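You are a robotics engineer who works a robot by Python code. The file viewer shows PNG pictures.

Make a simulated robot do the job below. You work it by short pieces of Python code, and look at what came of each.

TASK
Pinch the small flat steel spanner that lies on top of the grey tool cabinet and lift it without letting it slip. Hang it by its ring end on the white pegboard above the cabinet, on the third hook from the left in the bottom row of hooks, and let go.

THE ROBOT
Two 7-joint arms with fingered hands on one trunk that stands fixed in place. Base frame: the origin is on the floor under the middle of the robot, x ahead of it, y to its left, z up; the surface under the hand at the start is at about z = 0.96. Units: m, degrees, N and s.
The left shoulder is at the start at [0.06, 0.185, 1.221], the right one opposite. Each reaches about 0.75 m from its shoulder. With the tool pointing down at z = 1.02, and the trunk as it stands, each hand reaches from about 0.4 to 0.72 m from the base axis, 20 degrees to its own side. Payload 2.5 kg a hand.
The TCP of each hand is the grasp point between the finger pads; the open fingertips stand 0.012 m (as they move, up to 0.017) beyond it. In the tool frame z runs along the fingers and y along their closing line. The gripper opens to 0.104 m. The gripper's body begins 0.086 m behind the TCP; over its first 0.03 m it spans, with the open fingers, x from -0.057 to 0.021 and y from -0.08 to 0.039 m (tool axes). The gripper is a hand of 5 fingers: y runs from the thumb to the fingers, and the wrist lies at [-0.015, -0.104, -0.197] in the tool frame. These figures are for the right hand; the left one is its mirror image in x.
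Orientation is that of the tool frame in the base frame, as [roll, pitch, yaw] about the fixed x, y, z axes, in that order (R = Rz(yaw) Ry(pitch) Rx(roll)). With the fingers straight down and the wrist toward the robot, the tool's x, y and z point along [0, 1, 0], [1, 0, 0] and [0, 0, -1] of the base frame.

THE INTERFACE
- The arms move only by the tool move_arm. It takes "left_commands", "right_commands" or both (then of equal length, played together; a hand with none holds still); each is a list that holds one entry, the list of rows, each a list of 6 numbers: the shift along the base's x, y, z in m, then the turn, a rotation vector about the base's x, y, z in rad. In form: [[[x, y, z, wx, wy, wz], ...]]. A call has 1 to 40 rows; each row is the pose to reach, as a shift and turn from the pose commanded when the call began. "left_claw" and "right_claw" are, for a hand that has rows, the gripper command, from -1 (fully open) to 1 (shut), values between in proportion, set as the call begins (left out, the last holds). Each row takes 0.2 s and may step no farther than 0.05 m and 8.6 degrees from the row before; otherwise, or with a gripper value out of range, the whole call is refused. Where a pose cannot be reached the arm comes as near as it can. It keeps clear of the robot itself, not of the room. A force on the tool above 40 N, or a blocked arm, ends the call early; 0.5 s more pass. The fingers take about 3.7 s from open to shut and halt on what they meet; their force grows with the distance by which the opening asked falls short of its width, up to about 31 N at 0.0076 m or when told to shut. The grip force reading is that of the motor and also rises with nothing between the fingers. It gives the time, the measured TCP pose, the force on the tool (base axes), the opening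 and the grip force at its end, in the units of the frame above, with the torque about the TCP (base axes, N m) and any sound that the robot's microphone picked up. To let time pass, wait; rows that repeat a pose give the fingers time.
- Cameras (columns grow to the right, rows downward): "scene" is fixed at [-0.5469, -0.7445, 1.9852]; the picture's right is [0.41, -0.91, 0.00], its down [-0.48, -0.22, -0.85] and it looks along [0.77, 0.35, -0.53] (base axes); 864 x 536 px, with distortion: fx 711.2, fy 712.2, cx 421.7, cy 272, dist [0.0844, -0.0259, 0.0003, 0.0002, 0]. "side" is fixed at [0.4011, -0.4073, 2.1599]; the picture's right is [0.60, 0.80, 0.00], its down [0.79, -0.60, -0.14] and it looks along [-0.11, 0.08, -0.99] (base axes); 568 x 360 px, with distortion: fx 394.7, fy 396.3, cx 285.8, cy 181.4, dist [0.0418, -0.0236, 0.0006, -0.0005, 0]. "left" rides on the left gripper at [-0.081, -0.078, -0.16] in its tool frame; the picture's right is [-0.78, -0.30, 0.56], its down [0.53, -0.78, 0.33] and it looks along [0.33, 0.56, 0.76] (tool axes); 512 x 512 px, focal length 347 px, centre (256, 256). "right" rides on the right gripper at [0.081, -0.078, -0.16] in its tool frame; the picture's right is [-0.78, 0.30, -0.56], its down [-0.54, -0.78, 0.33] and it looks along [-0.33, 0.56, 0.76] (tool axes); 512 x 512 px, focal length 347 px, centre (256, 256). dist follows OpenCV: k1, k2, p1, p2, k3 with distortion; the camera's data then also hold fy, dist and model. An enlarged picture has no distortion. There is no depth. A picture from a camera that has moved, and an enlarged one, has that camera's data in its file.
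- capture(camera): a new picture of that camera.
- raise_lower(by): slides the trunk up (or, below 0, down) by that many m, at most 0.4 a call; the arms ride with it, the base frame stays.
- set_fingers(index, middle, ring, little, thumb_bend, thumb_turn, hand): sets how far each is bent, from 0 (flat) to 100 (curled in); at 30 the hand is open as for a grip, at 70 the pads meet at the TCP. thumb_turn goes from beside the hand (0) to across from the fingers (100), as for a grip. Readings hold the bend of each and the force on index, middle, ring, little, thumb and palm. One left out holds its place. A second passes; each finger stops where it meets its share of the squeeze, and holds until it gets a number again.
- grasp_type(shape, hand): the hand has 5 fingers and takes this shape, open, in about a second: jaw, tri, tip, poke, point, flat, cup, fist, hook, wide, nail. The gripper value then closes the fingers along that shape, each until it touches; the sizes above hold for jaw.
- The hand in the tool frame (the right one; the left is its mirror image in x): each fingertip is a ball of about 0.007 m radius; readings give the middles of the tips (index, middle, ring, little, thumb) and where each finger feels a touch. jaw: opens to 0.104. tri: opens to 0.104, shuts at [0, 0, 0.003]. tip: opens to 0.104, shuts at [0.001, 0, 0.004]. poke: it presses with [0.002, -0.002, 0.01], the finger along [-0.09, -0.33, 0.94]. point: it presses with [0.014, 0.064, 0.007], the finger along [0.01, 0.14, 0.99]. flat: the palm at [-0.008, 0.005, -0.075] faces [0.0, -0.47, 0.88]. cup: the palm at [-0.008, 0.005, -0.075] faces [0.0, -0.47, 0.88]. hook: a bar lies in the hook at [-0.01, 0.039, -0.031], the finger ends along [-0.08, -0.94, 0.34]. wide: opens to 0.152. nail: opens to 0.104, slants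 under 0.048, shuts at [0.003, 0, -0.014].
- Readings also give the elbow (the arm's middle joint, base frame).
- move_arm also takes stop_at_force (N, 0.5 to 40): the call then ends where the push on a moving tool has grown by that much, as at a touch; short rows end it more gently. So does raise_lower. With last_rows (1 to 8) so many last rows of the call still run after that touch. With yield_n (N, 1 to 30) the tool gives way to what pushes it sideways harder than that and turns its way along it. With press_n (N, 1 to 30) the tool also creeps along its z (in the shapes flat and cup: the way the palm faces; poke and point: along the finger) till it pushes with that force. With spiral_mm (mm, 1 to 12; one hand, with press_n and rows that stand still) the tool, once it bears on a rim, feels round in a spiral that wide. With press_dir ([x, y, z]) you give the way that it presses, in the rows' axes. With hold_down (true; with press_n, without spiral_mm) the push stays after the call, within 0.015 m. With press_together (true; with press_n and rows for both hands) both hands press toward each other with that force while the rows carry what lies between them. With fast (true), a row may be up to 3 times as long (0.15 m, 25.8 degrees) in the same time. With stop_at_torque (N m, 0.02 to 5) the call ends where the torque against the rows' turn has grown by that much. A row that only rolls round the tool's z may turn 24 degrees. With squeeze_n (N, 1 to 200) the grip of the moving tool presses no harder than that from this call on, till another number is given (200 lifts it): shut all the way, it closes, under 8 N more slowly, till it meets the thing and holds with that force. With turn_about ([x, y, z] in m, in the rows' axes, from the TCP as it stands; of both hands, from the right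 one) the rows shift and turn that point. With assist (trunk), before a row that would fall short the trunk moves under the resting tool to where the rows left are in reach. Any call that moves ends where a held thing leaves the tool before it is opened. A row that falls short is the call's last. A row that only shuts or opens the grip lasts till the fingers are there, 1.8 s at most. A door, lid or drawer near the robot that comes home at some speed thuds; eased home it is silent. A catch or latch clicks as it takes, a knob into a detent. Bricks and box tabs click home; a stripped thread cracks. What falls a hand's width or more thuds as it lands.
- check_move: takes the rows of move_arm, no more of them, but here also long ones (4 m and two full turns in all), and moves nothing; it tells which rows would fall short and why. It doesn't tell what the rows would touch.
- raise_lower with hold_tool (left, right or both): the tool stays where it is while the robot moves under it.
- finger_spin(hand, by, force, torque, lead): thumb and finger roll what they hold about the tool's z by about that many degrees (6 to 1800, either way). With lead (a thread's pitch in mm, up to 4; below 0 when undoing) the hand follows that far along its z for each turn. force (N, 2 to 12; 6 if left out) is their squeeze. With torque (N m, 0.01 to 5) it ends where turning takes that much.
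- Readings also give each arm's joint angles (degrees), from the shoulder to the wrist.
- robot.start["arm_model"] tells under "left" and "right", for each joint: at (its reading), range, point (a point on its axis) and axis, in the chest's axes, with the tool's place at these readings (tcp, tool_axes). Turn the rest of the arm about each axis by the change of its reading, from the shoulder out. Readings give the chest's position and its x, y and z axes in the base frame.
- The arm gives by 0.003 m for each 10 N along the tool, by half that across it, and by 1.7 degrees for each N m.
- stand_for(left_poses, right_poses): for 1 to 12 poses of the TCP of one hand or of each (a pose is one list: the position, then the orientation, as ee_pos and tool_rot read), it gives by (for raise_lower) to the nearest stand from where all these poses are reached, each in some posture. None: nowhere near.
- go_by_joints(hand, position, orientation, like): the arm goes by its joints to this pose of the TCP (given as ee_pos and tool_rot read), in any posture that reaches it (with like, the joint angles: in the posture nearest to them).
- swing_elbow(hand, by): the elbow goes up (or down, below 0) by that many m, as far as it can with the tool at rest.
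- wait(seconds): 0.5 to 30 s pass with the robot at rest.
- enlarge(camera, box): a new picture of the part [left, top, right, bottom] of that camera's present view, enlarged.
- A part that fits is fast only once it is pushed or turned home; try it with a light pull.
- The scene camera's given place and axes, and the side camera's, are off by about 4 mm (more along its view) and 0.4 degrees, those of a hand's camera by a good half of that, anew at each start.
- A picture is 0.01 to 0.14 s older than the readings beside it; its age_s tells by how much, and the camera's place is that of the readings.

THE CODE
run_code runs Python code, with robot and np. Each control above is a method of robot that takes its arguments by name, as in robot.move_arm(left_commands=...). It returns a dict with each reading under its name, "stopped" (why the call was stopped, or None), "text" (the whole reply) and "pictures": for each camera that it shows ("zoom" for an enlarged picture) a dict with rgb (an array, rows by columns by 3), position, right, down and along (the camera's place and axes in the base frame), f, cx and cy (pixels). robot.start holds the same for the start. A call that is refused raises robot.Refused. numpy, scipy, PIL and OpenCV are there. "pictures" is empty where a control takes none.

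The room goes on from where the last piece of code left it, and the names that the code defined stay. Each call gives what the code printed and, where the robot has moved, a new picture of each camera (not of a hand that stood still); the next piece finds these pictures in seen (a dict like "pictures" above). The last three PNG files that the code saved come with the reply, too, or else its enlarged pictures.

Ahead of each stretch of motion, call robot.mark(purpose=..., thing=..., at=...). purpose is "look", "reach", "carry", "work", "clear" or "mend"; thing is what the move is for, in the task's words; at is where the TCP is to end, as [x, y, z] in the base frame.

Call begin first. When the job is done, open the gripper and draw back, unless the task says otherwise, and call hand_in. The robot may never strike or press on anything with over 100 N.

Request:
begin()

```text
The code runs in /workdir/runs/start0.
time: 0.0
left_ee_pos: [0.2649, -0.0174, 1.4738]
left_tool_rot: [-179.9, 0.1, 90.0]
left_ft_force: [0.4, -0.2, -0.6]
left_wrist_torque: [-0.02, -0.01, -0.01]
left_opening: 0.1037
left_gripper_force: 0.0
left_shape: jaw
left_bend: [30.0, 30.0, 30.0, 30.0, 30.0, 97.0]
left_finger forces: [0.0, 0.0, 0.0, 0.0, 0.0, 0.0]
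left_fingertips: [[-0.0054, 0.0575, 0.0031], [0.0104, 0.0594, 0.0036], [0.0281, 0.0604, 0.0001], [0.0429, 0.057, -0.019], [-0.0002, -0.0585, 0.0013]]
left_joint angles: [169.5, 0.9, -94.1, 47.3, -54.5, 115.2, -127.0]
left_elbow: [0.1126, 0.1684, 1.4878]
right_ee_pos: [0.2752, -0.3144, 1.4728]
right_tool_rot: [180.0, -0.2, 90.1]
right_ft_force: [0.6, 0.2, -0.1]
right_wrist_torque: [-0.02, 0.0, 0.0]
right_opening: 0.1036
right_gripper_force: 0.1
right_shape: jaw
right_bend: [30.0, 30.0, 30.0, 30.0, 30.0, 97.0]
right_finger forces: [0.1, 0.1, 0.1, 0.0, 0.0, 0.1]
right_fingertips: [[0.0058, 0.0585, 0.0034], [-0.0105, 0.0581, 0.0039], [-0.0284, 0.0588, 0.0003], [-0.0429, 0.0569, -0.0193], [0.0, -0.0584, 0.002]]
right_joint angles: [7.7, 144.2, 39.2, 54.7, 130.9, -111.1, 4.9]
right_elbow: [0.0454, -0.3327, 1.4468]
trunk travel left (down, up): [-0.776, 0.074]
chest position: [0.0016, -0.0018, 1.2211]
chest axes: [[1.0, 0.0, -0.0015], [0.0, 1.0, 0.0016], [0.0015, -0.0016, 1.0]]
at 0 s; pictures: scene, right, left, side
```

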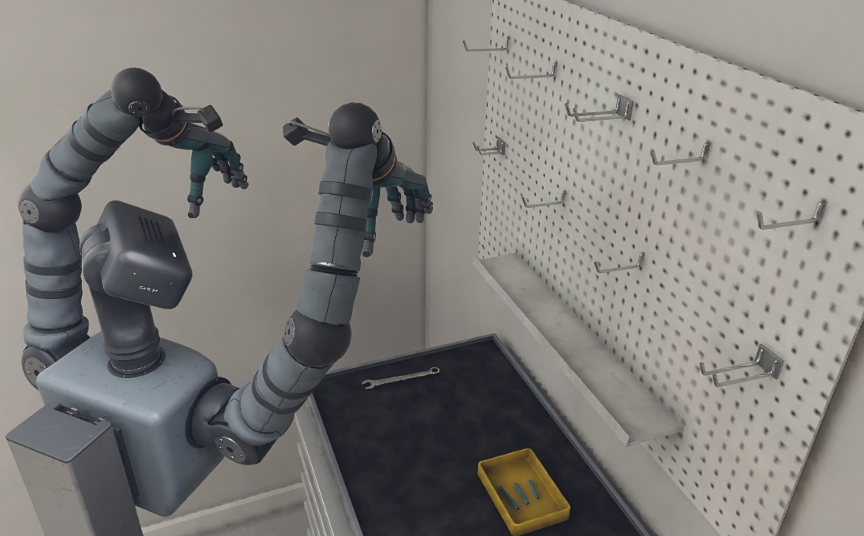

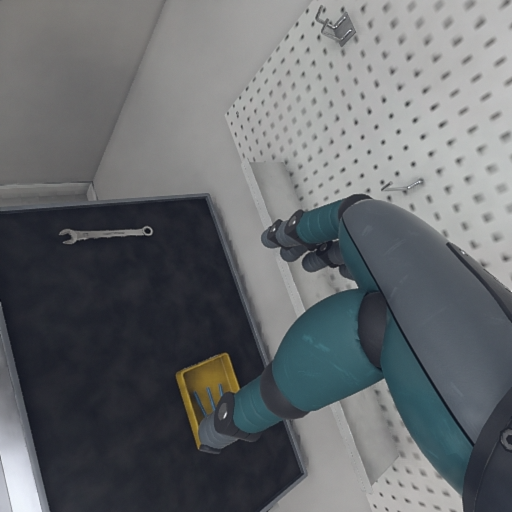

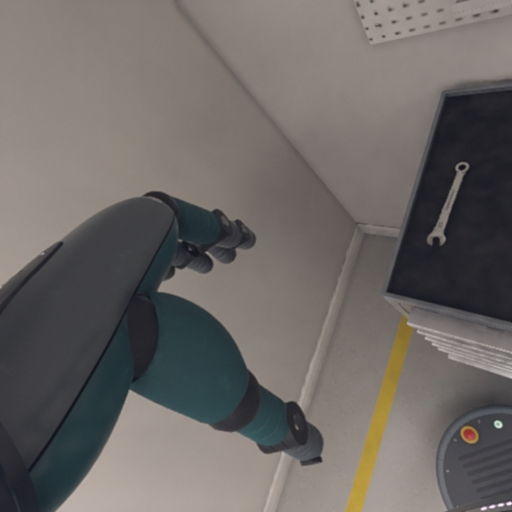

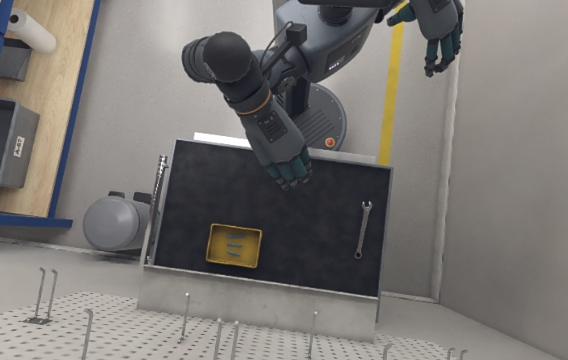

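```python
import json
print(robot.start.keys())
for k,p in robot.start['pictures'].items():
    print(k,{a:(b if a!='rgb' else b.shape) for a,b in p.items()})
print(robot.start['arm_model'])
from PIL import Image
z1=robot.enlarge(camera='scene',box=[340,340,460,410])
z2=robot.enlarge(camera='scene',box=[450,0,864,420])
z3=robot.enlarge(camera='side',box=[320,190,410,270])
print({a:(b if a!='rgb' else b.shape) for a,b in z1['pictures']['zoom'].items()})
```

```text
dict_keys(['stopped', 'text', 'time', 'left_ee_pos', 'left_tool_rot', 'left_ft_force', 'left_wrist_torque', 'left_opening', 'left_gripper_force', 'left_shape', 'left_bend', 'left_finger forces', 'left_fingertips', 'left_joint angles', 'left_elbow', 'right_ee_pos', 'right_tool_rot', 'right_ft_force', 'right_wrist_torque', 'right_opening', 'right_gripper_force', 'right_shape', 'right_bend', 'right_finger forces', 'right_fingertips', 'right_joint angles', 'right_elbow', 'trunk travel left (down, up)', 'chest position', 'chest axes', 'pictures', 'arm_model'])
scene {'position': array([-0.5469, -0.7445,  1.9852]), 'right': array([ 0.4146, -0.91  ,  0.    ]), 'down': array([-0.4798, -0.2186, -0.8497]), 'along': array([ 0.7732,  0.3523, -0.5272]), 'f': 711.2, 'cx': 421.7, 'cy': 272.0, 'fy': 712.2, 'dist': array([ 0.0844, -0.0259,  0.0003,  0.0002,  0.    ]), 'model': 'radial', 'age_s': 0.115, 'rgb': (536, 864, 3)}
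right {'position': array([ 0.1988, -0.2352,  1.6324]), 'right': array([ 0.2965, -0.7767,  0.5557]), 'down': array([-0.7767, -0.5347, -0.3331]), 'along': array([ 0.5558, -0.3328, -0.7618]), 'f': 346.6, 'cx': 256.0, 'cy': 256.0, 'age_s': 0.037, 'rgb': (512, 512, 3)}
left {'position': array([ 0.1877, -0.0989,  1.6339]), 'right': array([-0.2958, -0.7766, -0.5562]), 'down': array([-0.7781,  0.5336, -0.3312]), 'along': array([ 0.5541,  0.3348, -0.7622]), 'f': 346.6, 'cx': 256.0, 'cy': 256.0, 'age_s': 0.026, 'rgb': (512, 512, 3)}
side {'position': array([ 0.4011, -0.4073,  2.1599]), 'right': array([0.6015, 0.7989, 0.    ]), 'down': array([ 0.7914, -0.5959, -0.1364]), 'along': array([-0.109 ,  0.082 , -0.9907]), 'f': 394.7, 'cx': 285.8, 'cy': 181.4, 'fy': 396.3, 'dist': array([ 0.0418, -0.0236,  0.0006, -0.0005,  0.    ]), 'model': 'radial', 'age_s': 0.082, 'rgb': (360, 568, 3)}
{'left': {'at': [169.45, 0.94, -94.14, 47.3, -54.54, 115.19, -127.01], 'range': [[-66.0, 170.0], [-23.0, 147.0], [-147.0, 147.0], [2.0, 144.0], [-164.0, 164.0], [-115.0, 115.0], [-172.0, 172.0]], 'point': [[0.0581, 0.1268, -0.0002], [0.0581, 0.187, -0.0003], [0.0728, 0.1884, 0.0794], [0.1086, 0.1719, 0.2653], [0.1248, 0.1269, 0.3344], [0.1556, 0.0019, 0.4506], [0.1888, 0.0018, 0.4067]], 'axis': [[0.0, -1.0, 0.0016], [-0.9834, 0.0003, 0.1816], [-0.1815, -0.018, -0.9832], [0.9806, 0.072, -0.1824], [-0.1775, 0.7207, -0.6701], [0.6367, 0.6034, 0.4802], [-0.6035, 0.0023, 0.7973]], 'slides': [False, False, False, False, False, False, False], 'tcp': [0.2604, -0.0137, 0.2536], 'tool_axes': [[0.0, 1.0, -0.0029], [1.0, 0.0, 0.0021], [0.0021, -0.0029, -1.0]]}, 'right': {'at': [7.71, 144.24, 39.16, 54.7, 130.9, -111.15, 4.92], 'range': [[-66.0, 170.0], [-23.0, 147.0], [-147.0, 147.0], [2.0, 144.0], [-164.0, 164.0],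 [-115.0, 115.0], [-172.0, 172.0]], 'point': [[0.0581, -0.1228, 0.0002], [0.0581, -0.183, 0.0003], [0.0492, -0.2303, 0.0655], [0.0428, -0.3302, 0.2271], [0.0753, -0.339, 0.304], [0.166, -0.3248, 0.4512], [0.1992, -0.3249, 0.4074]], 'axis': [[0.0, -1.0, 0.0016], [-0.9908, -0.0002, -0.1356], [-0.1101, -0.5831, 0.8049], [-0.6871, 0.6298, 0.3623], [0.5226, 0.0819, 0.8486], [0.0683, -0.9962, 0.0541], [0.6041, -0.0018, -0.7969]], 'slides': [False, False, False, False, False, False, False], 'tcp': [0.2709, -0.3102, 0.2542], 'tool_axes': [[0.0, 1.0, -0.0023], [1.0, 0.0, 0.0028], [0.0028, -0.0023, -1.0]]}}
{'position': array([-0.5469, -0.7445,  1.9852]), 'right': array([ 0.4146, -0.91  ,  0.    ]), 'down': array([-0.4798, -0.2186, -0.8497]), 'along': array([ 0.7732,  0.3523, -0.5272]), 'f': 5129.9, 'cx': 588.2, 'cy': -471.1, 'age_s': 0.115, 'rgb': (538, 864, 3)}
at 0 s; pictures: 002_zoom.png, 003_zoom.png, 004_zoom.png
```

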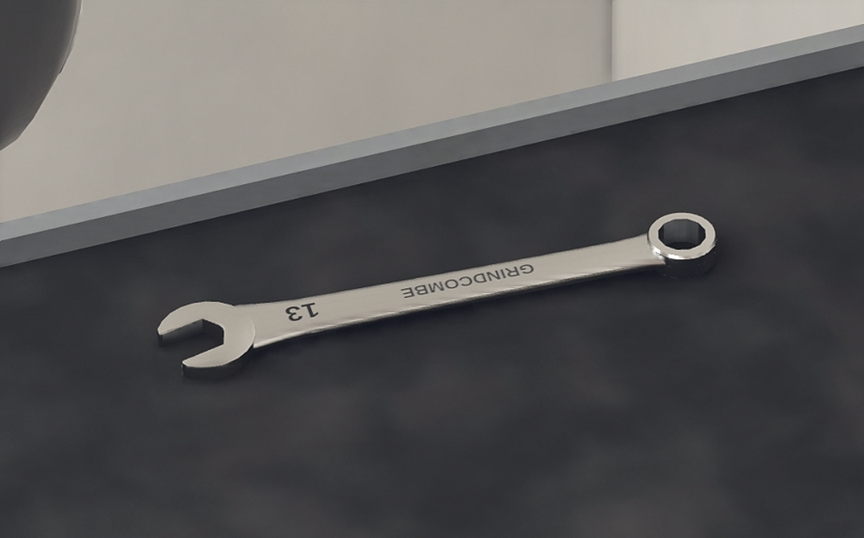

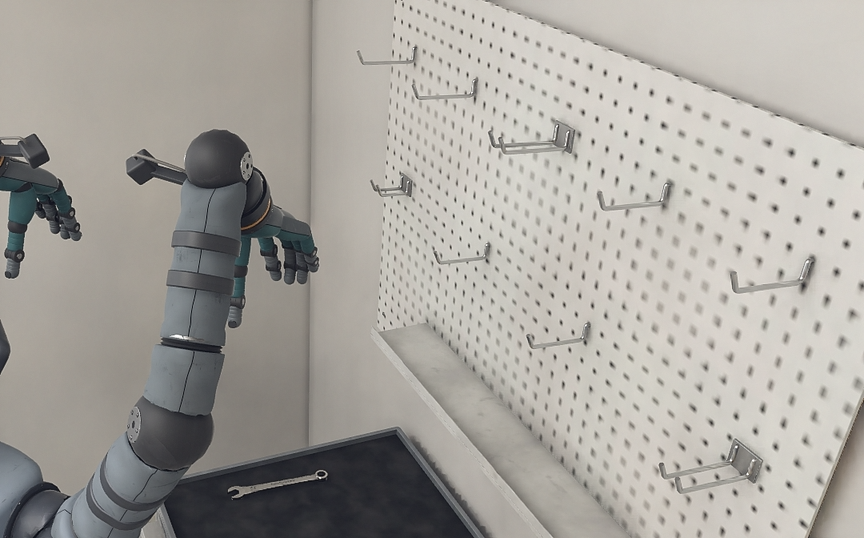

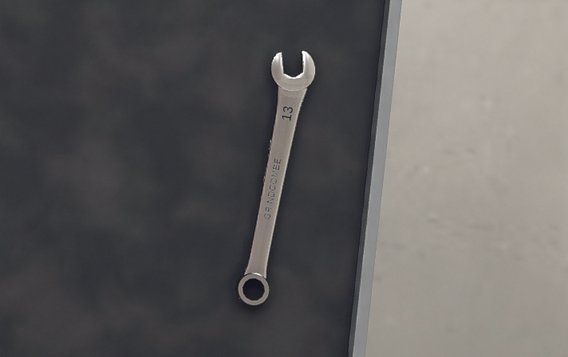

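```python
import cv2
def ray(p,u,v):
    fx=p['f'];fy=p.get('fy',fx)
    if 'dist' in p and p['dist'] is not None:
        K=np.array([[fx,0,p['cx']],[0,fy,p['cy']],[0,0,1]])
        x,y=cv2.undistortPoints(np.array([[[u,v]]],float),K,np.array(p['dist'],float))[0,0]
    else:
        x=(u-p['cx'])/fx;y=(v-p['cy'])/fy
    d=np.array(p['right'])*x+np.array(p['down'])*y+np.array(p['along'])
    return np.array(p['position'],float),d/np.linalg.norm(d)
def tri(*rays):
    A=np.zeros((3,3));b=np.zeros(3)
    for o,d in rays:
        M=np.eye(3)-np.outer(d,d);A+=M;b+=M@o
    X=np.linalg.solve(A,b)
    return X,[round(float(np.linalg.norm((np.eye(3)-np.outer(d,d))@(X-o))),4) for o,d in rays]
def onz(r,z):
    o,d=r;return o+d*(z-o[2])/d[2]
def proj(p,X):
    d=np.array(X)-np.array(p['position'])
    x=d@p['right']/(d@p['along']);y=d@p['down']/(d@p['along'])
    if 'dist' in p:
        k1,k2,p1,p2,k3=p['dist'];r2=x*x+y*y;s=1+k1*r2+k2*r2*r2+k3*r2**3
        x,y=x*s+2*p1*x*y+p2*(r2+2*x*x),y*s+p1*(r2+2*y*y)+2*p2*x*y
    return np.array([p['f']*x+p['cx'],p.get('fy',p['f'])*y+p['cy']])
def zoom(cam,box):
    return robot.enlarge(camera=cam,box=[int(round(b)) for b in box])['pictures']['zoom']
np.set_printoptions(precision=4,suppress=True)
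Zs_sp=z1['pictures']['zoom'];Zd_sp=z3['pictures']['zoom']
Zs_h=zoom('scene',[580,235,660,285])
Zd_h=zoom('side',[130,280,250,356])
Zr_h=zoom('right',[360,145,445,230])
```

```text
at 0 s; pictures: 005_zoom.png, 006_zoom.png, 007_zoom.png
```

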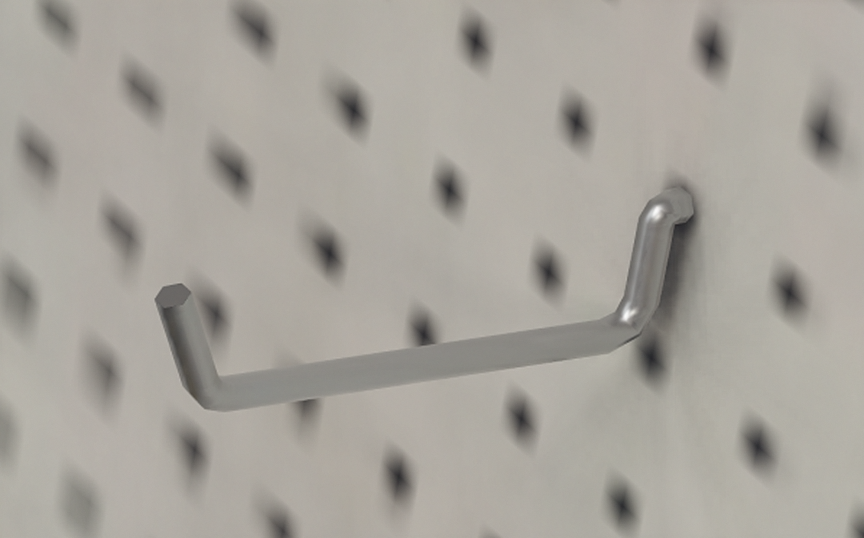

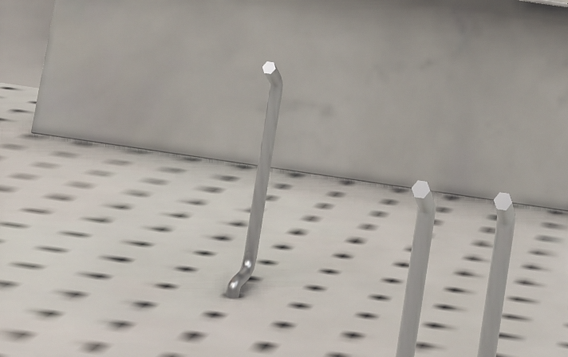

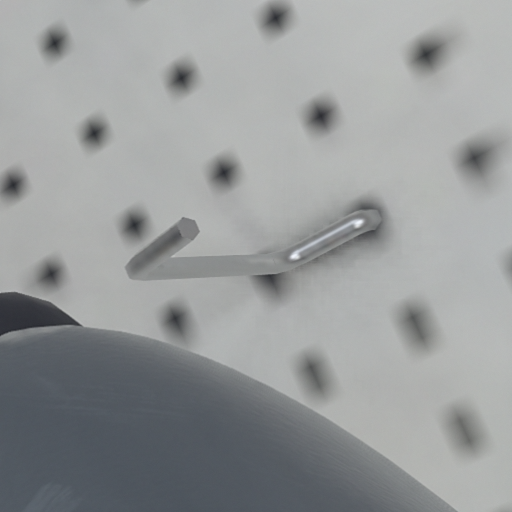

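```python
Zr_sp=zoom('right',[50,180,160,290])
Zl_sp=zoom('left',[395,150,505,260])
Zd_all=zoom('side',[0,180,284,360])
```

```text
at 0 s; pictures: 008_zoom.png, 009_zoom.png, 010_zoom.png
```

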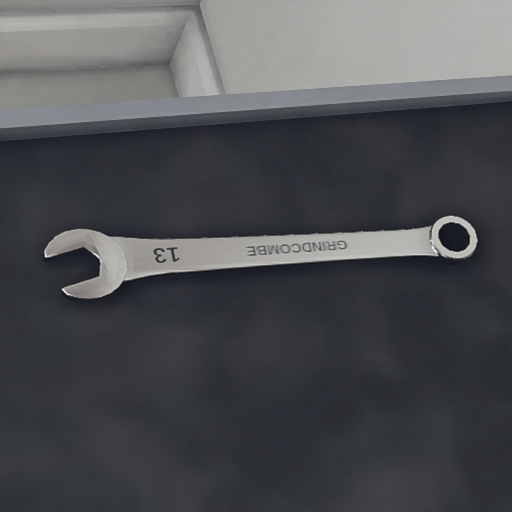

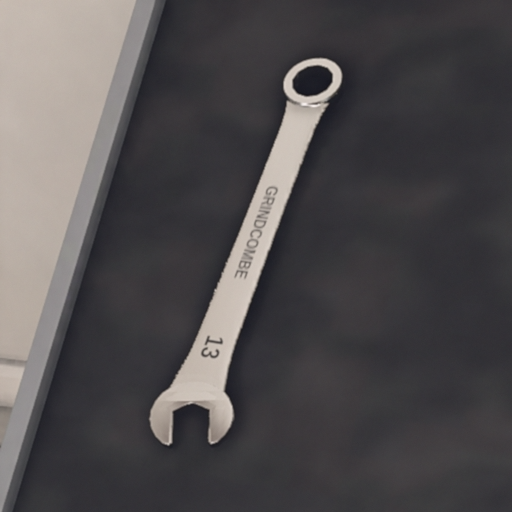

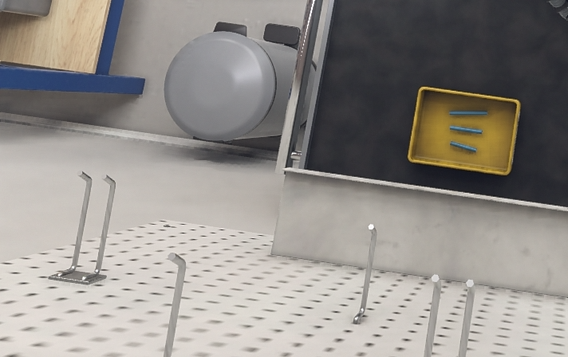

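```python
ring=tri(ray(Zs_sp,682,233.5),ray(Zd_sp,253.5,289),ray(Zr_sp,454.5,236),ray(Zl_sp,312.5,80));print('ring',ring)
notch=tri(ray(Zs_sp,224,329),ray(Zd_sp,293.5,78),ray(Zr_sp,101,260),ray(Zl_sp,191.5,402));print('notch',notch)
t1=tri(ray(Zs_sp,160,334),ray(Zd_sp,303,51),ray(Zr_sp,45,255),ray(Zl_sp,170,444));print('t1',t1)
t2=tri(ray(Zs_sp,183,362),ray(Zd_sp,281,52),ray(Zr_sp,62,290),ray(Zl_sp,211,443));print('t2',t2)
for nm,a,b,c in [('tip',(173,295),(269,68),(189,227)),('bend',(208,394),(277,87),(135,270)),('root',(628,327),(250,267),(287,262)),('top',(660,205),(234,287),(365,218))]:
    print(nm,tri(ray(Zs_h,*a),ray(Zd_h,*b)),tri(ray(Zs_h,*a),ray(Zd_h,*b),ray(Zr_h,*c)))
```

```text
ring (array([ 0.5688, -0.27  ,  0.9795]), [0.0026, 0.0032, 0.0027, 0.0054])
notch (array([ 0.4769, -0.162 ,  0.9751]), [0.0032, 0.003, 0.0037, 0.0051])
t1 (array([ 0.4664, -0.1459,  0.9757]), [0.0031, 0.0031, 0.0038, 0.0057])
t2 (array([ 0.458 , -0.1581,  0.9758]), [0.0031, 0.0032, 0.0036, 0.0054])
tip (array([ 0.3768, -0.6047,  1.4444]), [0.0008, 0.0008]) (array([ 0.4428, -0.5439,  1.4403]), [0.0601, 0.0891, 0.1328])
bend (array([ 0.3836, -0.6109,  1.4263]), [0.0013, 0.0013]) (array([ 0.4498, -0.5507,  1.4214]), [0.0595, 0.0892, 0.133])
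root (array([ 0.4315, -0.6588,  1.4225]), [0.0002, 0.0002]) (array([ 0.4995, -0.6009,  1.416 ]), [0.06, 0.0891, 0.134])
top (array([ 0.4328, -0.6604,  1.4422]), [0.0007, 0.0007]) (array([ 0.5009, -0.6018,  1.4355]), [0.0597, 0.0898, 0.1342])
at 0 s; pictures: none, as the robot has not moved
```

```python
Za=zoom('scene',[420,361,448,379])
Zb=zoom('scene',[356,372,392,394])
Zc=zoom('side',[335,197,392,263])
```

```text
at 0 s; pictures: 011_zoom.png, 012_zoom.png, 013_zoom.png
```

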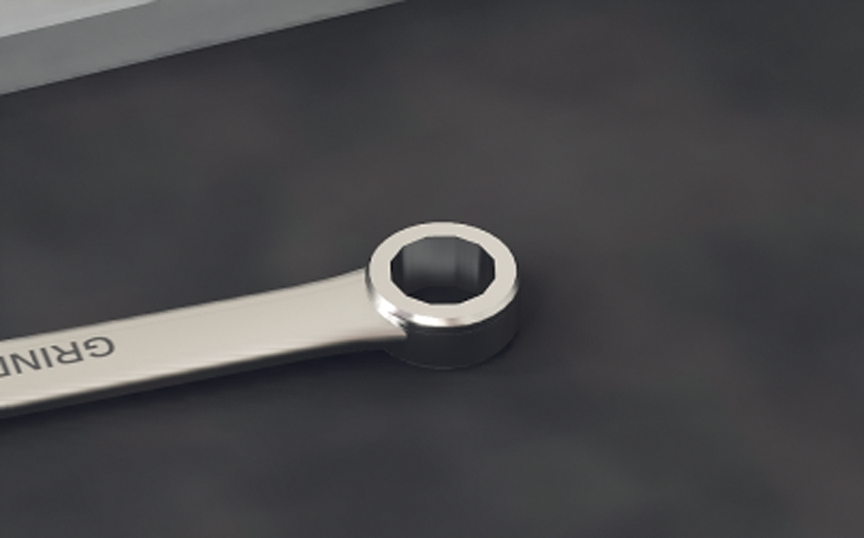

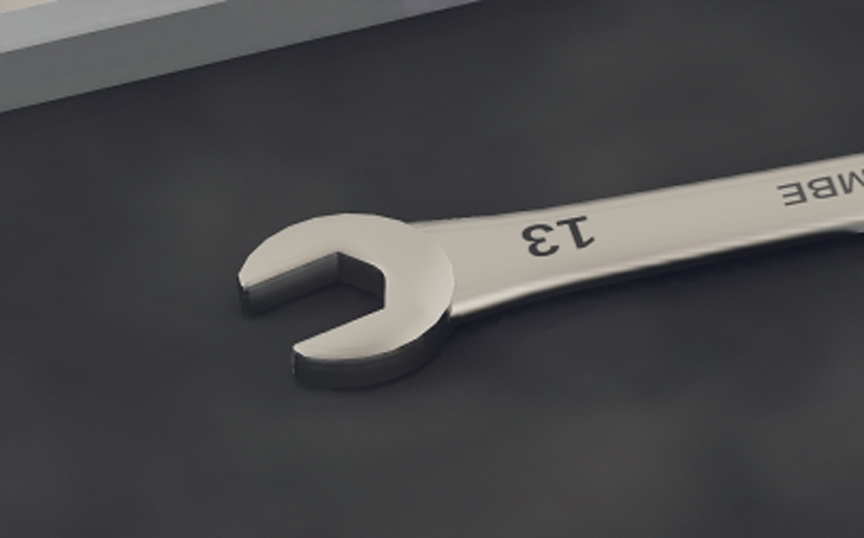

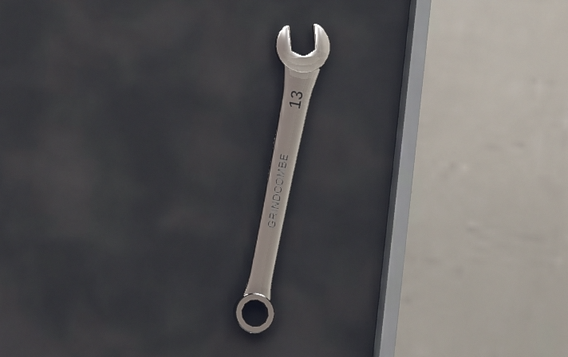

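```python
R0=ring[0];N0=notch[0]
print('scale mm/px',1000*((R0-Za['position'])@Za['along'])/Za['f'],1000*((N0-Zb['position'])@Zb['along'])/Zb['f'],ray(Za,443,270)[1])
def ortho(p,o,ex,ey,rx,ry,s=0.0002):
    xs=np.arange(rx[0],rx[1],s);ys=np.arange(ry[1],ry[0],-s)
    X=o+xs[None,:,None]*ex+ys[:,None,None]*ey-p['position']
    u=p['f']*(X@p['right'])/(X@p['along'])+p['cx'];v=p['f']*(X@p['down'])/(X@p['along'])+p['cy']
    return cv2.remap(np.ascontiguousarray(p['rgb']),u.astype(np.float32),v.astype(np.float32),cv2.INTER_LINEAR),xs,ys
ims=[]
for p,a,b in [(Zd_sp,(253.5,289),(293.5,78)),(Zr_sp,(454.5,236),(101,260)),(Zl_sp,(312.5,80),(191.5,402)),(Zs_sp,(682,233.5),(224,329))]:
    A=onz(ray(p,*a),0.979);B=onz(ray(p,*b),0.976);A[2]=0.976
    ex=(B-A)/np.linalg.norm(B-A);ey=np.cross([0,0,1],ex)
    print(A,B,np.degrees(np.arctan2(-ex[1],-ex[0])))
    im,xs,ys=ortho(p,A,ex,ey,(-0.02,0.175),(-0.02,0.02));ims.append(im)
    m=im.mean(2)>110
    m=cv2.morphologyEx(m.astype(np.uint8),cv2.MORPH_CLOSE,np.ones((9,9),np.uint8))
    w=m.sum(0)*0.2
    th=np.where(xs<0.0105,8.5,np.where(xs<0.132,3.8,5.5))
    print('com',(w*th*xs).sum()/(w*th).sum(),'mass g',(w*th).sum()*0.2*7.85e-3,[(round(x,3),round(w[i],1),round(float((ys*m[:,i]).sum()/m[:,i].sum()*1000),1)) for i,x in enumerate(xs) if i%100==0 and 0.01<x<0.13])
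Image.fromarray(np.vstack(ims)).save('o.png')
```

```text
scale mm/px 0.13730538278304377 0.13460026177969345 [ 0.7081  0.3027 -0.6379]
[ 0.5721 -0.2699  0.976 ] [ 0.4798 -0.162   0.976 ] -49.475034281028755
com 0.08354140771102847 mass g 77.65555979999999 [(np.float64(0.02), np.float64(11.8), 0.0), (np.float64(0.04), np.float64(11.6), -0.1), (np.float64(0.06), np.float64(12.2), 0.0), (np.float64(0.08), np.float64(12.6), -0.2), (np.float64(0.1), np.float64(13.4), -0.2), (np.float64(0.12), np.float64(14.6), -0.2)]
[ 0.5715 -0.2718  0.976 ] [ 0.4791 -0.1649  0.976 ] -49.166642269428706
com 0.07824768367813197 mass g 81.421927 [(np.float64(0.02), np.float64(12.2), 0.4), (np.float64(0.04), np.float64(12.2), 0.2), (np.float64(0.06), np.float64(12.4), 0.1), (np.float64(0.08), np.float64(13.0), 0.0), (np.float64(0.1), np.float64(13.6), -0.1), (np.float64(0.12), np.float64(14.8), -0.3)]
[ 0.5629 -0.2703  0.976 ] [ 0.4709 -0.162   0.976 ] -49.63978594023324
com 0.078078964029846 mass g 84.479345 [(np.float64(0.02), np.float64(12.4), 0.1), (np.float64(0.04), np.float64(12.6), 0.2), (np.float64(0.06), np.float64(12.8), 0.1), (np.float64(0.08), np.float64(13.4), 0.0), (np.float64(0.1), np.float64(14.2), 0.0), (np.float64(0.12), np.float64(14.8), 0.1)]
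[ 0.5702 -0.2669  0.976 ] [ 0.4764 -0.1589  0.976 ] -49.017491628417154
com 0.07866367789508034 mass g 86.8361976 [(np.float64(0.02), np.float64(13.0), 1.0), (np.float64(0.04), np.float64(12.6), 0.6), (np.float64(0.06), np.float64(12.8), 0.5), (np.float64(0.08), np.float64(13.6), 0.5), (np.float64(0.1), np.float64(14.4), 0.7), (np.float64(0.12), np.float64(15.6), 0.7)]
at 0 s; pictures: o.png
```

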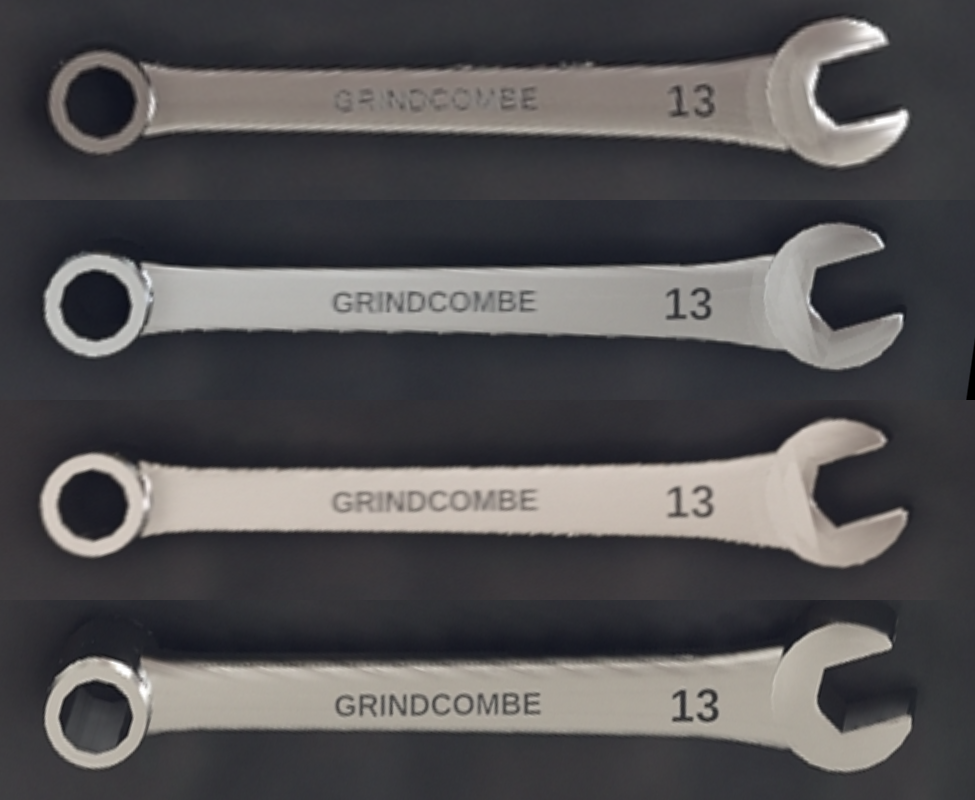

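```python
from scipy.spatial.transform import Rotation as Rot
def pose(r,h='right'):
    return np.array(r[h+'_ee_pos']),Rot.from_euler('xyz',r[h+'_tool_rot'],degrees=True).as_matrix()
def tipsW(r,h='right'):
    P,R=pose(r,h);return P+np.array(r[h+'_fingertips'])@R.T
def draw(p,pts,name,rad=0.007):
    im=np.ascontiguousarray(p['rgb']).copy()
    for X in pts:
        u=proj(p,X);r=rad*p['f']/((X-p['position'])@p['along'])
        cv2.circle(im,(int(round(u[0])),int(round(u[1]))),max(1,int(round(r))),(255,0,0),1)
        cv2.circle(im,(int(round(u[0])),int(round(u[1]))),1,(255,255,0),-1)
    Image.fromarray(im).save(name)
T=tipsW(robot.start)
Zs_f=zoom('scene',[340,180,460,262]);Zd_f=zoom('side',[255,150,335,200]);Zr_f=zoom('right',[150,190,430,470])
draw(Zs_f,T,'a.png');draw(Zd_f,T,'b.png');draw(Zr_f,T,'c.png')
```

```text
at 0 s; pictures: a.png, b.png, c.png
```

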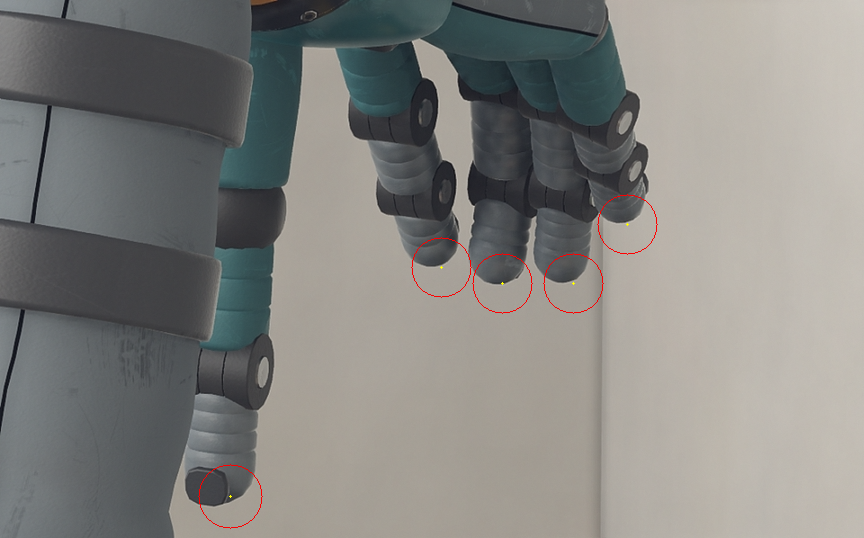

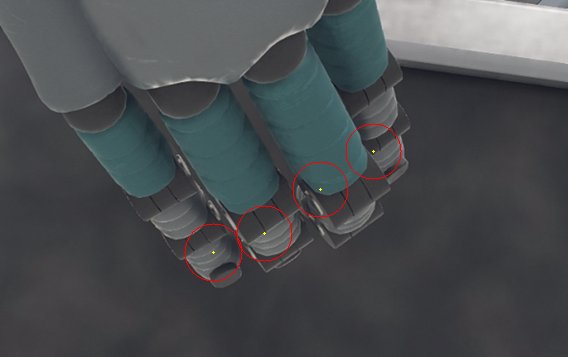

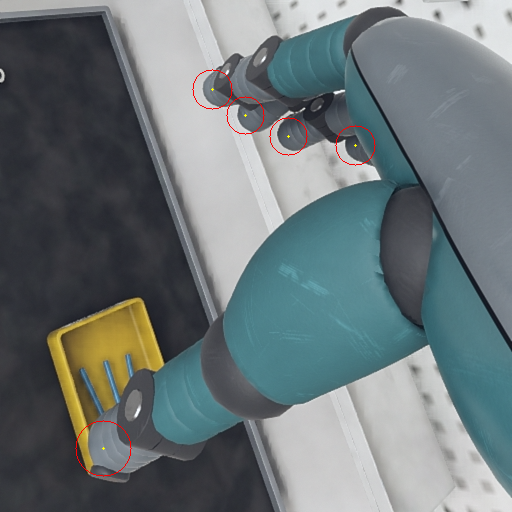

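```python
from scipy.optimize import least_squares
AM=robot.start['arm_model']['right']
def fk(q,chest=None):
    C=np.array(robot.start['chest position']) if chest is None else np.array(chest)
    Rc=np.array(robot.start['chest axes']).T
    R=np.eye(3);t=np.zeros(3);pts=[]
    for i in range(7):
        p=np.array(AM['point'][i]);a=np.array(AM['axis'][i]);a=a/np.linalg.norm(a)
        pts.append(C+Rc@(R@p+t))
        Ri=Rot.from_rotvec(a*np.radians(q[i]-AM['at'][i])).as_matrix()
        t=R@(p-Ri@p)+t;R=R@Ri
    return C+Rc@(R@np.array(AM['tcp'])+t),Rc@R@np.array(AM['tool_axes']).T,np.array(pts)
lo,hi=np.array(AM['range']).T
def ik(P,R,q0,chest=None,w=0.00002):
    def f(q):
        p,r,_=fk(q,chest)
        return np.r_[p-P,0.2*Rot.from_matrix(r@R.T).as_rotvec(),w*(q-q0)]
    s=least_squares(f,np.clip(q0,lo+.5,hi-.5),bounds=(lo,hi))
    return s.x,np.linalg.norm(s.fun[:6])
def Rdown(yaw): return Rot.from_euler('xyz',[180,0,yaw],degrees=True).as_matrix()
def eul(R): return list(Rot.from_matrix(R).as_euler('xyz',degrees=True))
nB=np.array([.7071,-.7071,0]);lB=np.array([.7071,.7071,0]);up=np.array([0,0,1.])
def Rtilt(a): return Rot.from_rotvec(-lB*np.radians(a)).as_matrix()@Rdown(135)
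print(Rtilt(90))
P0,R0m=pose(robot.start)
def row(P,R,Pc,Rc): return [float(x) for x in np.r_[P-Pc,Rot.from_matrix(R@Rc.T).as_rotvec()]]
ringT=np.array([-0.075,0,0.0])
W=[(np.array([0.521,-0.213,1.05]),Rdown(130.7)),(np.array([0.521,-0.213,0.965]),Rdown(130.7)),(np.array([0.521,-0.213,1.05]),Rdown(130.7)),(np.array([0.42,-0.35,1.3]),Rtilt(15))]
for X,a in [((0.368,-0.596,1.465),30),((0.382,-0.61,1.425),45),((0.39,-0.618,1.42),70),((0.40,-0.628,1.418),90)]:
    W.append((np.array(X)-Rtilt(a)@ringT,Rtilt(a)))
print(robot.check_move(right_commands=[[row(P,R,P0,R0m) for P,R in W]])['text'])
print(robot.stand_for(right_poses=[[float(x) for x in list(P)+eul(R)] for P,R in W])['text'])
q=np.array(AM['at'])
for P,R in W:
    q,e=ik(P,R,q);print(P,q.round(0),round(e,4),fk(q)[2][3],fk(q)[2][5])
```

```text
[[-0.      0.7071  0.7071]
 [ 0.      0.7071 -0.7071]
 [-1.      0.     -0.    ]]
right hand would fall short: row 5 (row 5: the arm is stretched; short by 0.051 m and 3.0 degrees; another posture of the arm reaches the last pose; with assist the robot looks for a place from which the rows are in reach)
right fingertips at the last pose, as now bent (base frame): [[0.442, -0.588, 1.338], [0.443, -0.588, 1.355], [0.44, -0.585, 1.372], [0.425, -0.573, 1.387], [0.358, -0.67, 1.344]]
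by: None
[ 0.521 -0.213  1.05 ] [-56. 130.  44.  87. 128. -38. -24.] 0.0 [ 0.2212 -0.3816  1.3132] [ 0.4517 -0.2925  1.2473]
[ 0.521 -0.213  0.965] [-66. 133.  39.  86. 132. -25. -31.] 0.0 [ 0.2427 -0.3737  1.2854] [ 0.4517 -0.2925  1.1623]
[ 0.521 -0.213  1.05 ] [-53. 132.  39.  87. 133. -36. -27.] 0.0 [ 0.2221 -0.3759  1.3231] [ 0.4517 -0.2925  1.2473]
[ 0.42 -0.35  1.3 ] [-12. 119.  41.  78. 127. -82. -39.] 0.0 [ 0.104  -0.4136  1.3589] [ 0.3204 -0.398   1.4944]
[ 0.3221 -0.5501  1.4275] [ -13.  134.   41.    9.  124. -109.  -92.] 0.0198 [ 0.1194 -0.3687  1.4107] [ 0.1761 -0.5422  1.5898]
[ 0.3445 -0.5725  1.372 ] [  7. 111.  41.  50. 108. -92. -84.] 0.0 [ 0.062  -0.4322  1.3312] [ 0.1796 -0.5552  1.5221]
[ 0.3719 -0.5999  1.3495] [ 13.  84.  54.  78.  83. -81. -92.] 0.0 [ 0.0738 -0.4551  1.2127] [ 0.1707 -0.5462  1.4312]
[ 0.4   -0.628  1.343] [  14.   71.   55.   83.   80.  -65. -112.] 0.0 [ 0.0892 -0.4452  1.1526] [ 0.1867 -0.5623  1.3581]
at 0 s; pictures: scene, side
```

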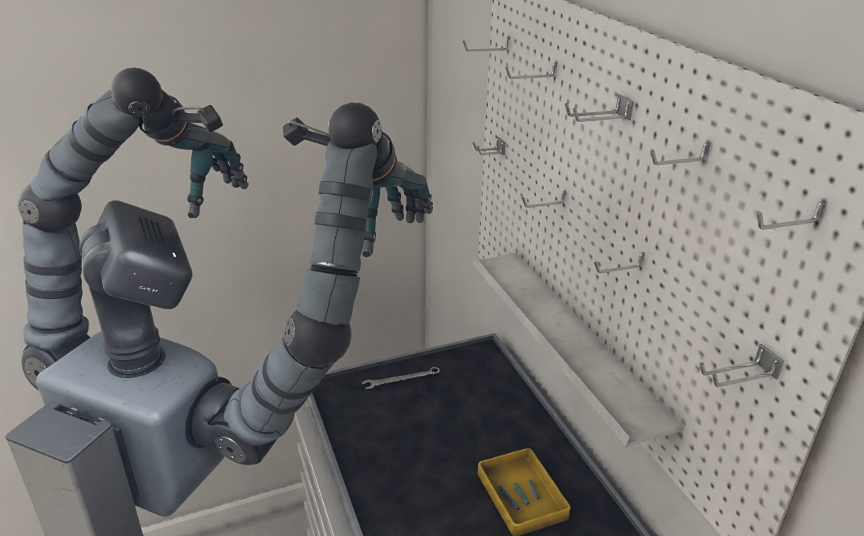

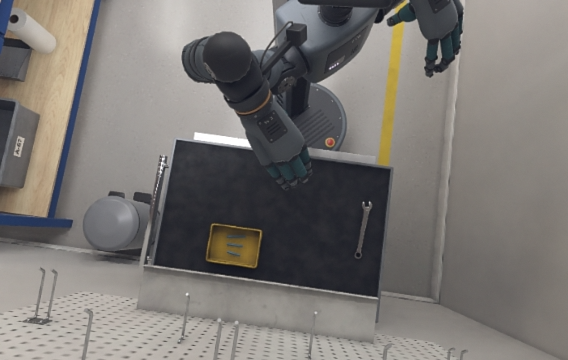

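```python
def Rh(a,b): return Rtilt(a)@Rot.from_euler('z',b,degrees=True).as_matrix()
SC=robot.start['pictures']['scene'];SD=robot.start['pictures']['side']
print('shelf',tri(ray(SC,629,441),ray(SD,144,265)),tri(ray(SC,683,432),ray(SD,137,308)))
for a in (30,35,40,45):
  for b in (0,15,30,45):
    R=Rh(a,b);X=np.array((0.370,-0.598,1.455));P=X-R@ringT
    q,e=ik(P,R,np.array([0,115,41,60,115,-90,-60.]))
    t=robot.check_move(right_commands=[[row(p,r,P0,R0m) for p,r in W[:4]+[(P,R)]]])['text'].split('\n')[0]
    dS=R.T@(SC['position']-X);dD=R.T@(SD['position']-X)
    print(a,b,q.round(0),round(e,4),(dS/np.linalg.norm(dS)).round(2),(dD/np.linalg.norm(dD)).round(2),t[:110])
```

```text
shelf (array([ 0.258 , -0.7045,  1.2356]), [0.0, 0.0]) (array([ 0.3253, -0.773 ,  1.2224]), [0.0013, 0.0013])
30 0 [ -14.  133.   46.    9.  120. -109.  -93.] 0.0163 [ 0.19 -0.7  -0.68] [-0.35  0.21 -0.91] right hand would fall short: row 5 (row 5: joint 4 at its end (1 is at the shoulder); short by 0.045 m and 2.0
30 15 [ -7. 128.  44.  25. 119. -99. -71.] 0.0 [ 0.   -0.73 -0.68] [-0.28  0.3  -0.91] every row is in reach
30 30 [  3. 122.  40.  48. 110. -87. -46.] 0.0 [-0.18 -0.71 -0.68] [-0.19  0.36 -0.91] every row is in reach
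30 45 [  6. 120.  37.  58. 102. -79. -25.] 0.0 [-0.36 -0.63 -0.68] [-0.09  0.4  -0.91] every row is in reach
35 0 [ -14.  133.   46.    9.  120. -107.  -96.] 0.0043 [ 0.13 -0.7  -0.7 ] [-0.43  0.21 -0.88] right hand would fall short: row 5 (row 5: the arm is stretched; short by 0.016 m and 1.0 degrees; the last po
35 15 [  2. 121.  42.  43. 113. -93. -66.] 0.0 [-0.05 -0.71 -0.7 ] [-0.36  0.32 -0.88] every row is in reach
35 30 [  8. 116.  40.  58. 104. -83. -43.] 0.0 [-0.24 -0.68 -0.7 ] [-0.26  0.4  -0.88] every row is in reach
35 45 [ 10. 115.  39.  67.  94. -77. -22.] 0.0 [-0.4  -0.59 -0.7 ] [-0.15  0.45 -0.88] every row is in reach
40 0 [ -2. 123.  43.  32. 116. -99. -88.] 0.0 [ 0.07 -0.7  -0.71] [-0.5   0.21 -0.84] every row is in reach
40 15 [  8. 115.  41.  54. 108. -89. -63.] 0.0 [-0.11 -0.7  -0.71] [-0.43  0.34 -0.84] every row is in reach
40 30 [ 12. 110.  41.  67.  98. -81. -42.] 0.0 [-0.29 -0.64 -0.71] [-0.33  0.44 -0.84] every row is in reach
40 45 [ 12. 109.  41.  75.  87. -76. -21.] 0.0 [-0.45 -0.55 -0.71] [-0.2   0.51 -0.84] every row is in reach
45 0 [  6. 116.  42.  46. 111. -95. -84.] 0.0 [ 0.01 -0.7  -0.71] [-0.57  0.21 -0.79] every row is in reach
45 15 [ 13. 109.  42.  63. 101. -86. -62.] 0.0 [-0.17 -0.68 -0.71] [-0.5   0.36 -0.79] every row is in reach
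45 30 [ 14. 104.  44.  74.  91. -80. -41.] 0.0 [-0.34 -0.61 -0.71] [-0.39  0.47 -0.79] every row is in reach
45 45 [ 13. 103.  45.  82.  80. -75. -21.] 0.0 [-0.49 -0.5  -0.71] [-0.25  0.56 -0.79] every row is in reach
at 0 s; pictures: scene, side
```

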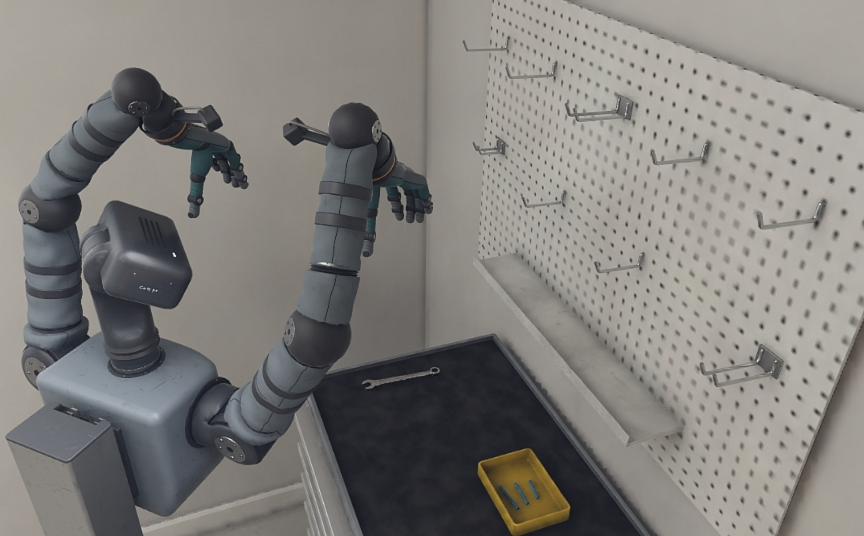

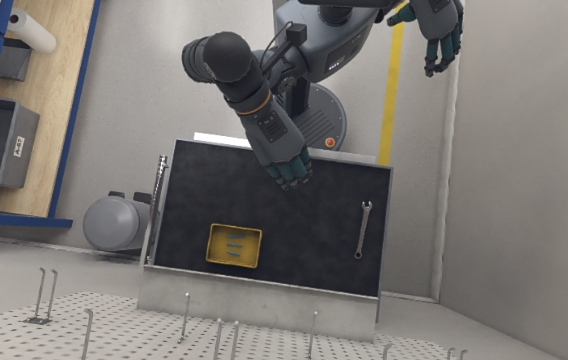

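```python
from scipy.spatial.transform import Slerp
def ease(n): return (1-np.cos(np.pi*np.arange(1,n+1)/n))/2
def rint(Ra,Rb,s): return Rot.from_rotvec(s*Rot.from_matrix(Rb@Ra.T).as_rotvec()).as_matrix()@Ra
cmd={'P':P0.copy(),'R':R0m.copy()}
def show(r):
    print({k.replace('right_',''):v for k,v in r.items() if (k.startswith('right_') or k in('stopped','time','chest position') or 'sound' in k)})
def go(poses,**kw):
    global last
    rows=[row(P,R,cmd['P'],cmd['R']) for P,R in poses]
    r=robot.move_arm(right_commands=[rows],**kw);last=r
    if r['stopped'] or 'press_n' in kw or 'yield_n' in kw: cmd['P'],cmd['R']=pose(r)
    else: cmd['P'],cmd['R']=poses[-1][0].copy(),poses[-1][1].copy()
    show(r);return r
def line(P,R,n): return [(cmd['P']+(P-cmd['P'])*s,rint(cmd['R'],R,s)) for s in ease(n)]
Rg=Rdown(130.7);Ppre=np.array([0.522,-0.214,1.015])
print(robot.check_move(right_commands=[[row(P,R,P0,R0m) for P,R in line(Ppre,Rg,19)]])['text'])
robot.mark(purpose='reach',thing='small flat steel spanner',at=[0.522,-0.214,0.965])
r=robot.grasp_type(shape='nail',hand='right');show(r)
r=go(line(Ppre,Rg,19),right_claw=0.54)
```

```text
every row is in reach
right fingertips at the last pose, as now bent (base frame): [[0.561, -0.171, 1.013], [0.573, -0.183, 1.012], [0.584, -0.196, 1.016], [0.592, -0.209, 1.035], [0.476, -0.251, 1.014]]
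{'stopped': None, 'time': 0.9, 'ee_pos': [0.2745, -0.3156, 1.4752], 'tool_rot': [-179.9, -0.2, 90.1], 'ft_force': [-0.8, -0.2, 0.5], 'wrist_torque': [-0.01, 0.03, -0.01], 'opening': 0.0984, 'gripper_force': 0.1, 'shape': 'nail', 'bend': [31.0, 90.0, 94.0, 92.0, 30.0, 97.0], 'finger forces': [0.1, 0.0, 0.0, 0.0, 0.0, 0.0], 'fingertips': [[-0.0002, 0.0574, 0.0012], [-0.0093, -0.0038, -0.0419], [-0.0249, -0.0067, -0.0526], [-0.0377, -0.0089, -0.0548], [0.0, -0.0584, 0.002]], 'joint angles': [7.6, 144.4, 39.2, 54.3, 130.9, -111.3, 4.8], 'elbow': [0.0461, -0.3308, 1.4499], 'chest position': [0.0015, -0.0018, 1.2211]}
{'stopped': None, 'time': 5.8, 'ee_pos': [0.5188, -0.212, 1.0175], 'tool_rot': [179.8, 0.0, 130.3], 'ft_force': [-0.3, 0.1, 0.5], 'wrist_torque': [-0.02, -0.01, -0.02], 'opening': 0.0241, 'gripper_force': 0.1, 'shape': 'nail', 'bend': [71.0, 93.0, 95.0, 96.0, 50.0, 100.0], 'finger forces': [0.0, 0.0, 0.1, 0.0, 0.0, 0.1], 'fingertips': [[0.0021, 0.0192, -0.0137], [-0.0091, -0.0047, -0.0475], [-0.0252, -0.0076, -0.0558], [-0.036, -0.0078, -0.0615], [0.002, -0.0204, -0.0144]], 'joint angles': [-59.0, 129.3, 42.5, 90.4, 124.2, -32.5, -22.0], 'elbow': [0.2212, -0.3814, 1.3019], 'chest position': [0.0033, -0.0018, 1.221]}
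at 6 s; pictures: scene, right, side
```

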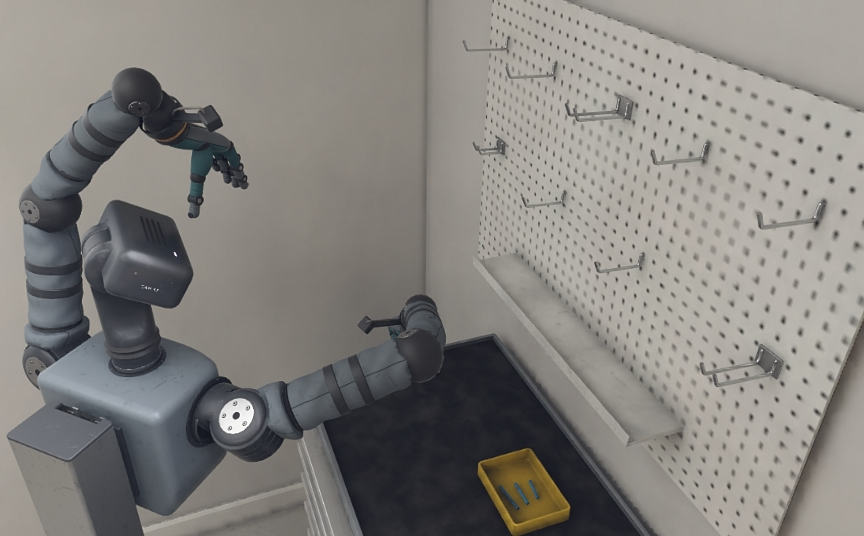

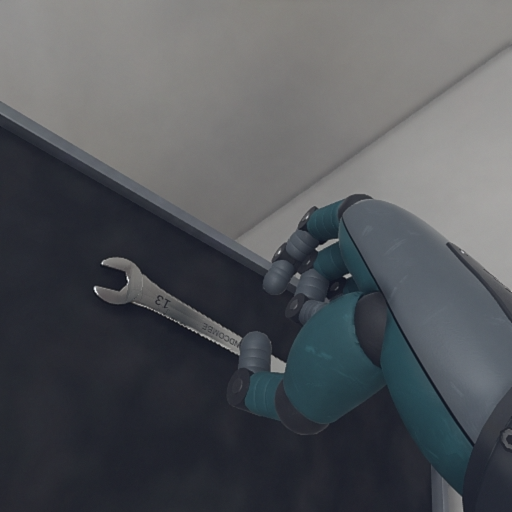

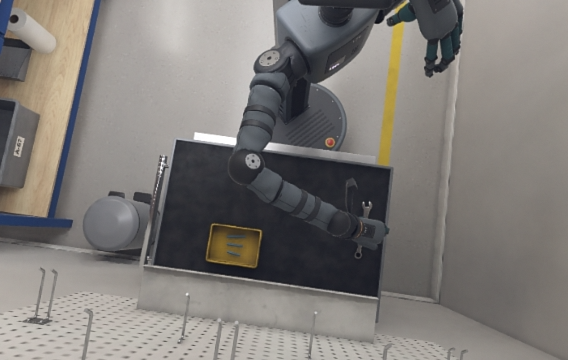

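```python
r_pre=r
print(r['text'])
Zr2=zoom('right',[80,200,310,430])
Zr2f=zoom('right',[215,245,335,365])
draw(Zr2f,tipsW(r),'b.png');Image.fromarray(Zr2['rgb']).resize((1024,1024),Image.BICUBIC).save('a.png')
P,R=pose(r)
print(R.T@(Zr2['position']-P),R.T@Zr2['right'],R.T@Zr2['down'],R.T@Zr2['along'])
print(R0m.T@(Zr_sp['position']-P0),R0m.T@Zr_sp['right'],R0m.T@Zr_sp['down'],R0m.T@Zr_sp['along'])
```

```text
time: 5.8
left_ee_pos: [0.2646, -0.0176, 1.4738]
left_tool_rot: [-179.9, 0.0, 90.0]
left_ft_force: [-0.4, 0.7, 0.3]
left_wrist_torque: [0.0, -0.02, 0.02]
left_opening: 0.1037
left_gripper_force: 0.1
left_shape: jaw
left_bend: [30.0, 30.0, 30.0, 30.0, 30.0, 97.0]
left_finger forces: [0.1, 0.1, 0.1, 0.0, 0.0, 0.0]
left_fingertips: [[-0.0054, 0.0575, 0.0031], [0.0104, 0.0594, 0.0036], [0.0281, 0.0604, 0.0001], [0.0429, 0.057, -0.019], [-0.0002, -0.0585, 0.0013]]
left_joint angles: [169.7, 0.9, -94.0, 47.3, -54.4, 115.4, -126.9]
left_elbow: [0.1094, 0.1706, 1.4885]
right_ee_pos: [0.5188, -0.212, 1.0175]
right_tool_rot: [179.8, 0.0, 130.3]
right_ft_force: [-0.3, 0.1, 0.5]
right_wrist_torque: [-0.02, -0.01, -0.02]
right_opening: 0.0241
right_gripper_force: 0.1
right_shape: nail
right_bend: [71.0, 93.0, 95.0, 96.0, 50.0, 100.0]
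right_finger forces: [0.0, 0.0, 0.1, 0.0, 0.0, 0.1]
right_fingertips: [[0.0021, 0.0192, -0.0137], [-0.0091, -0.0047, -0.0475], [-0.0252, -0.0076, -0.0558], [-0.036, -0.0078, -0.0615], [0.002, -0.0204, -0.0144]]
right_joint angles: [-59.0, 129.3, 42.5, 90.4, 124.2, -32.5, -22.0]
right_elbow: [0.2212, -0.3814, 1.3019]
right joints allow a turn about the tool's z of: [20.0, -30.0]
trunk travel left (down, up): [-0.776, 0.074]
chest position: [0.0033, -0.0018, 1.221]
chest axes: [[1.0, 0.0, -0.0028], [0.0, 1.0, 0.0016], [0.0028, -0.0016, 1.0]]
[ 0.0798 -0.0779 -0.1579] [-0.7759  0.2936 -0.5584] [-0.5345 -0.7762  0.3346] [-0.3351  0.5579  0.7592]
[ 0.0799 -0.0763 -0.1593] [-0.7753  0.2951 -0.5584] [-0.5345 -0.7776  0.3312] [-0.3364  0.5552  0.7606]
at 6 s; pictures: b.png, a.png
```

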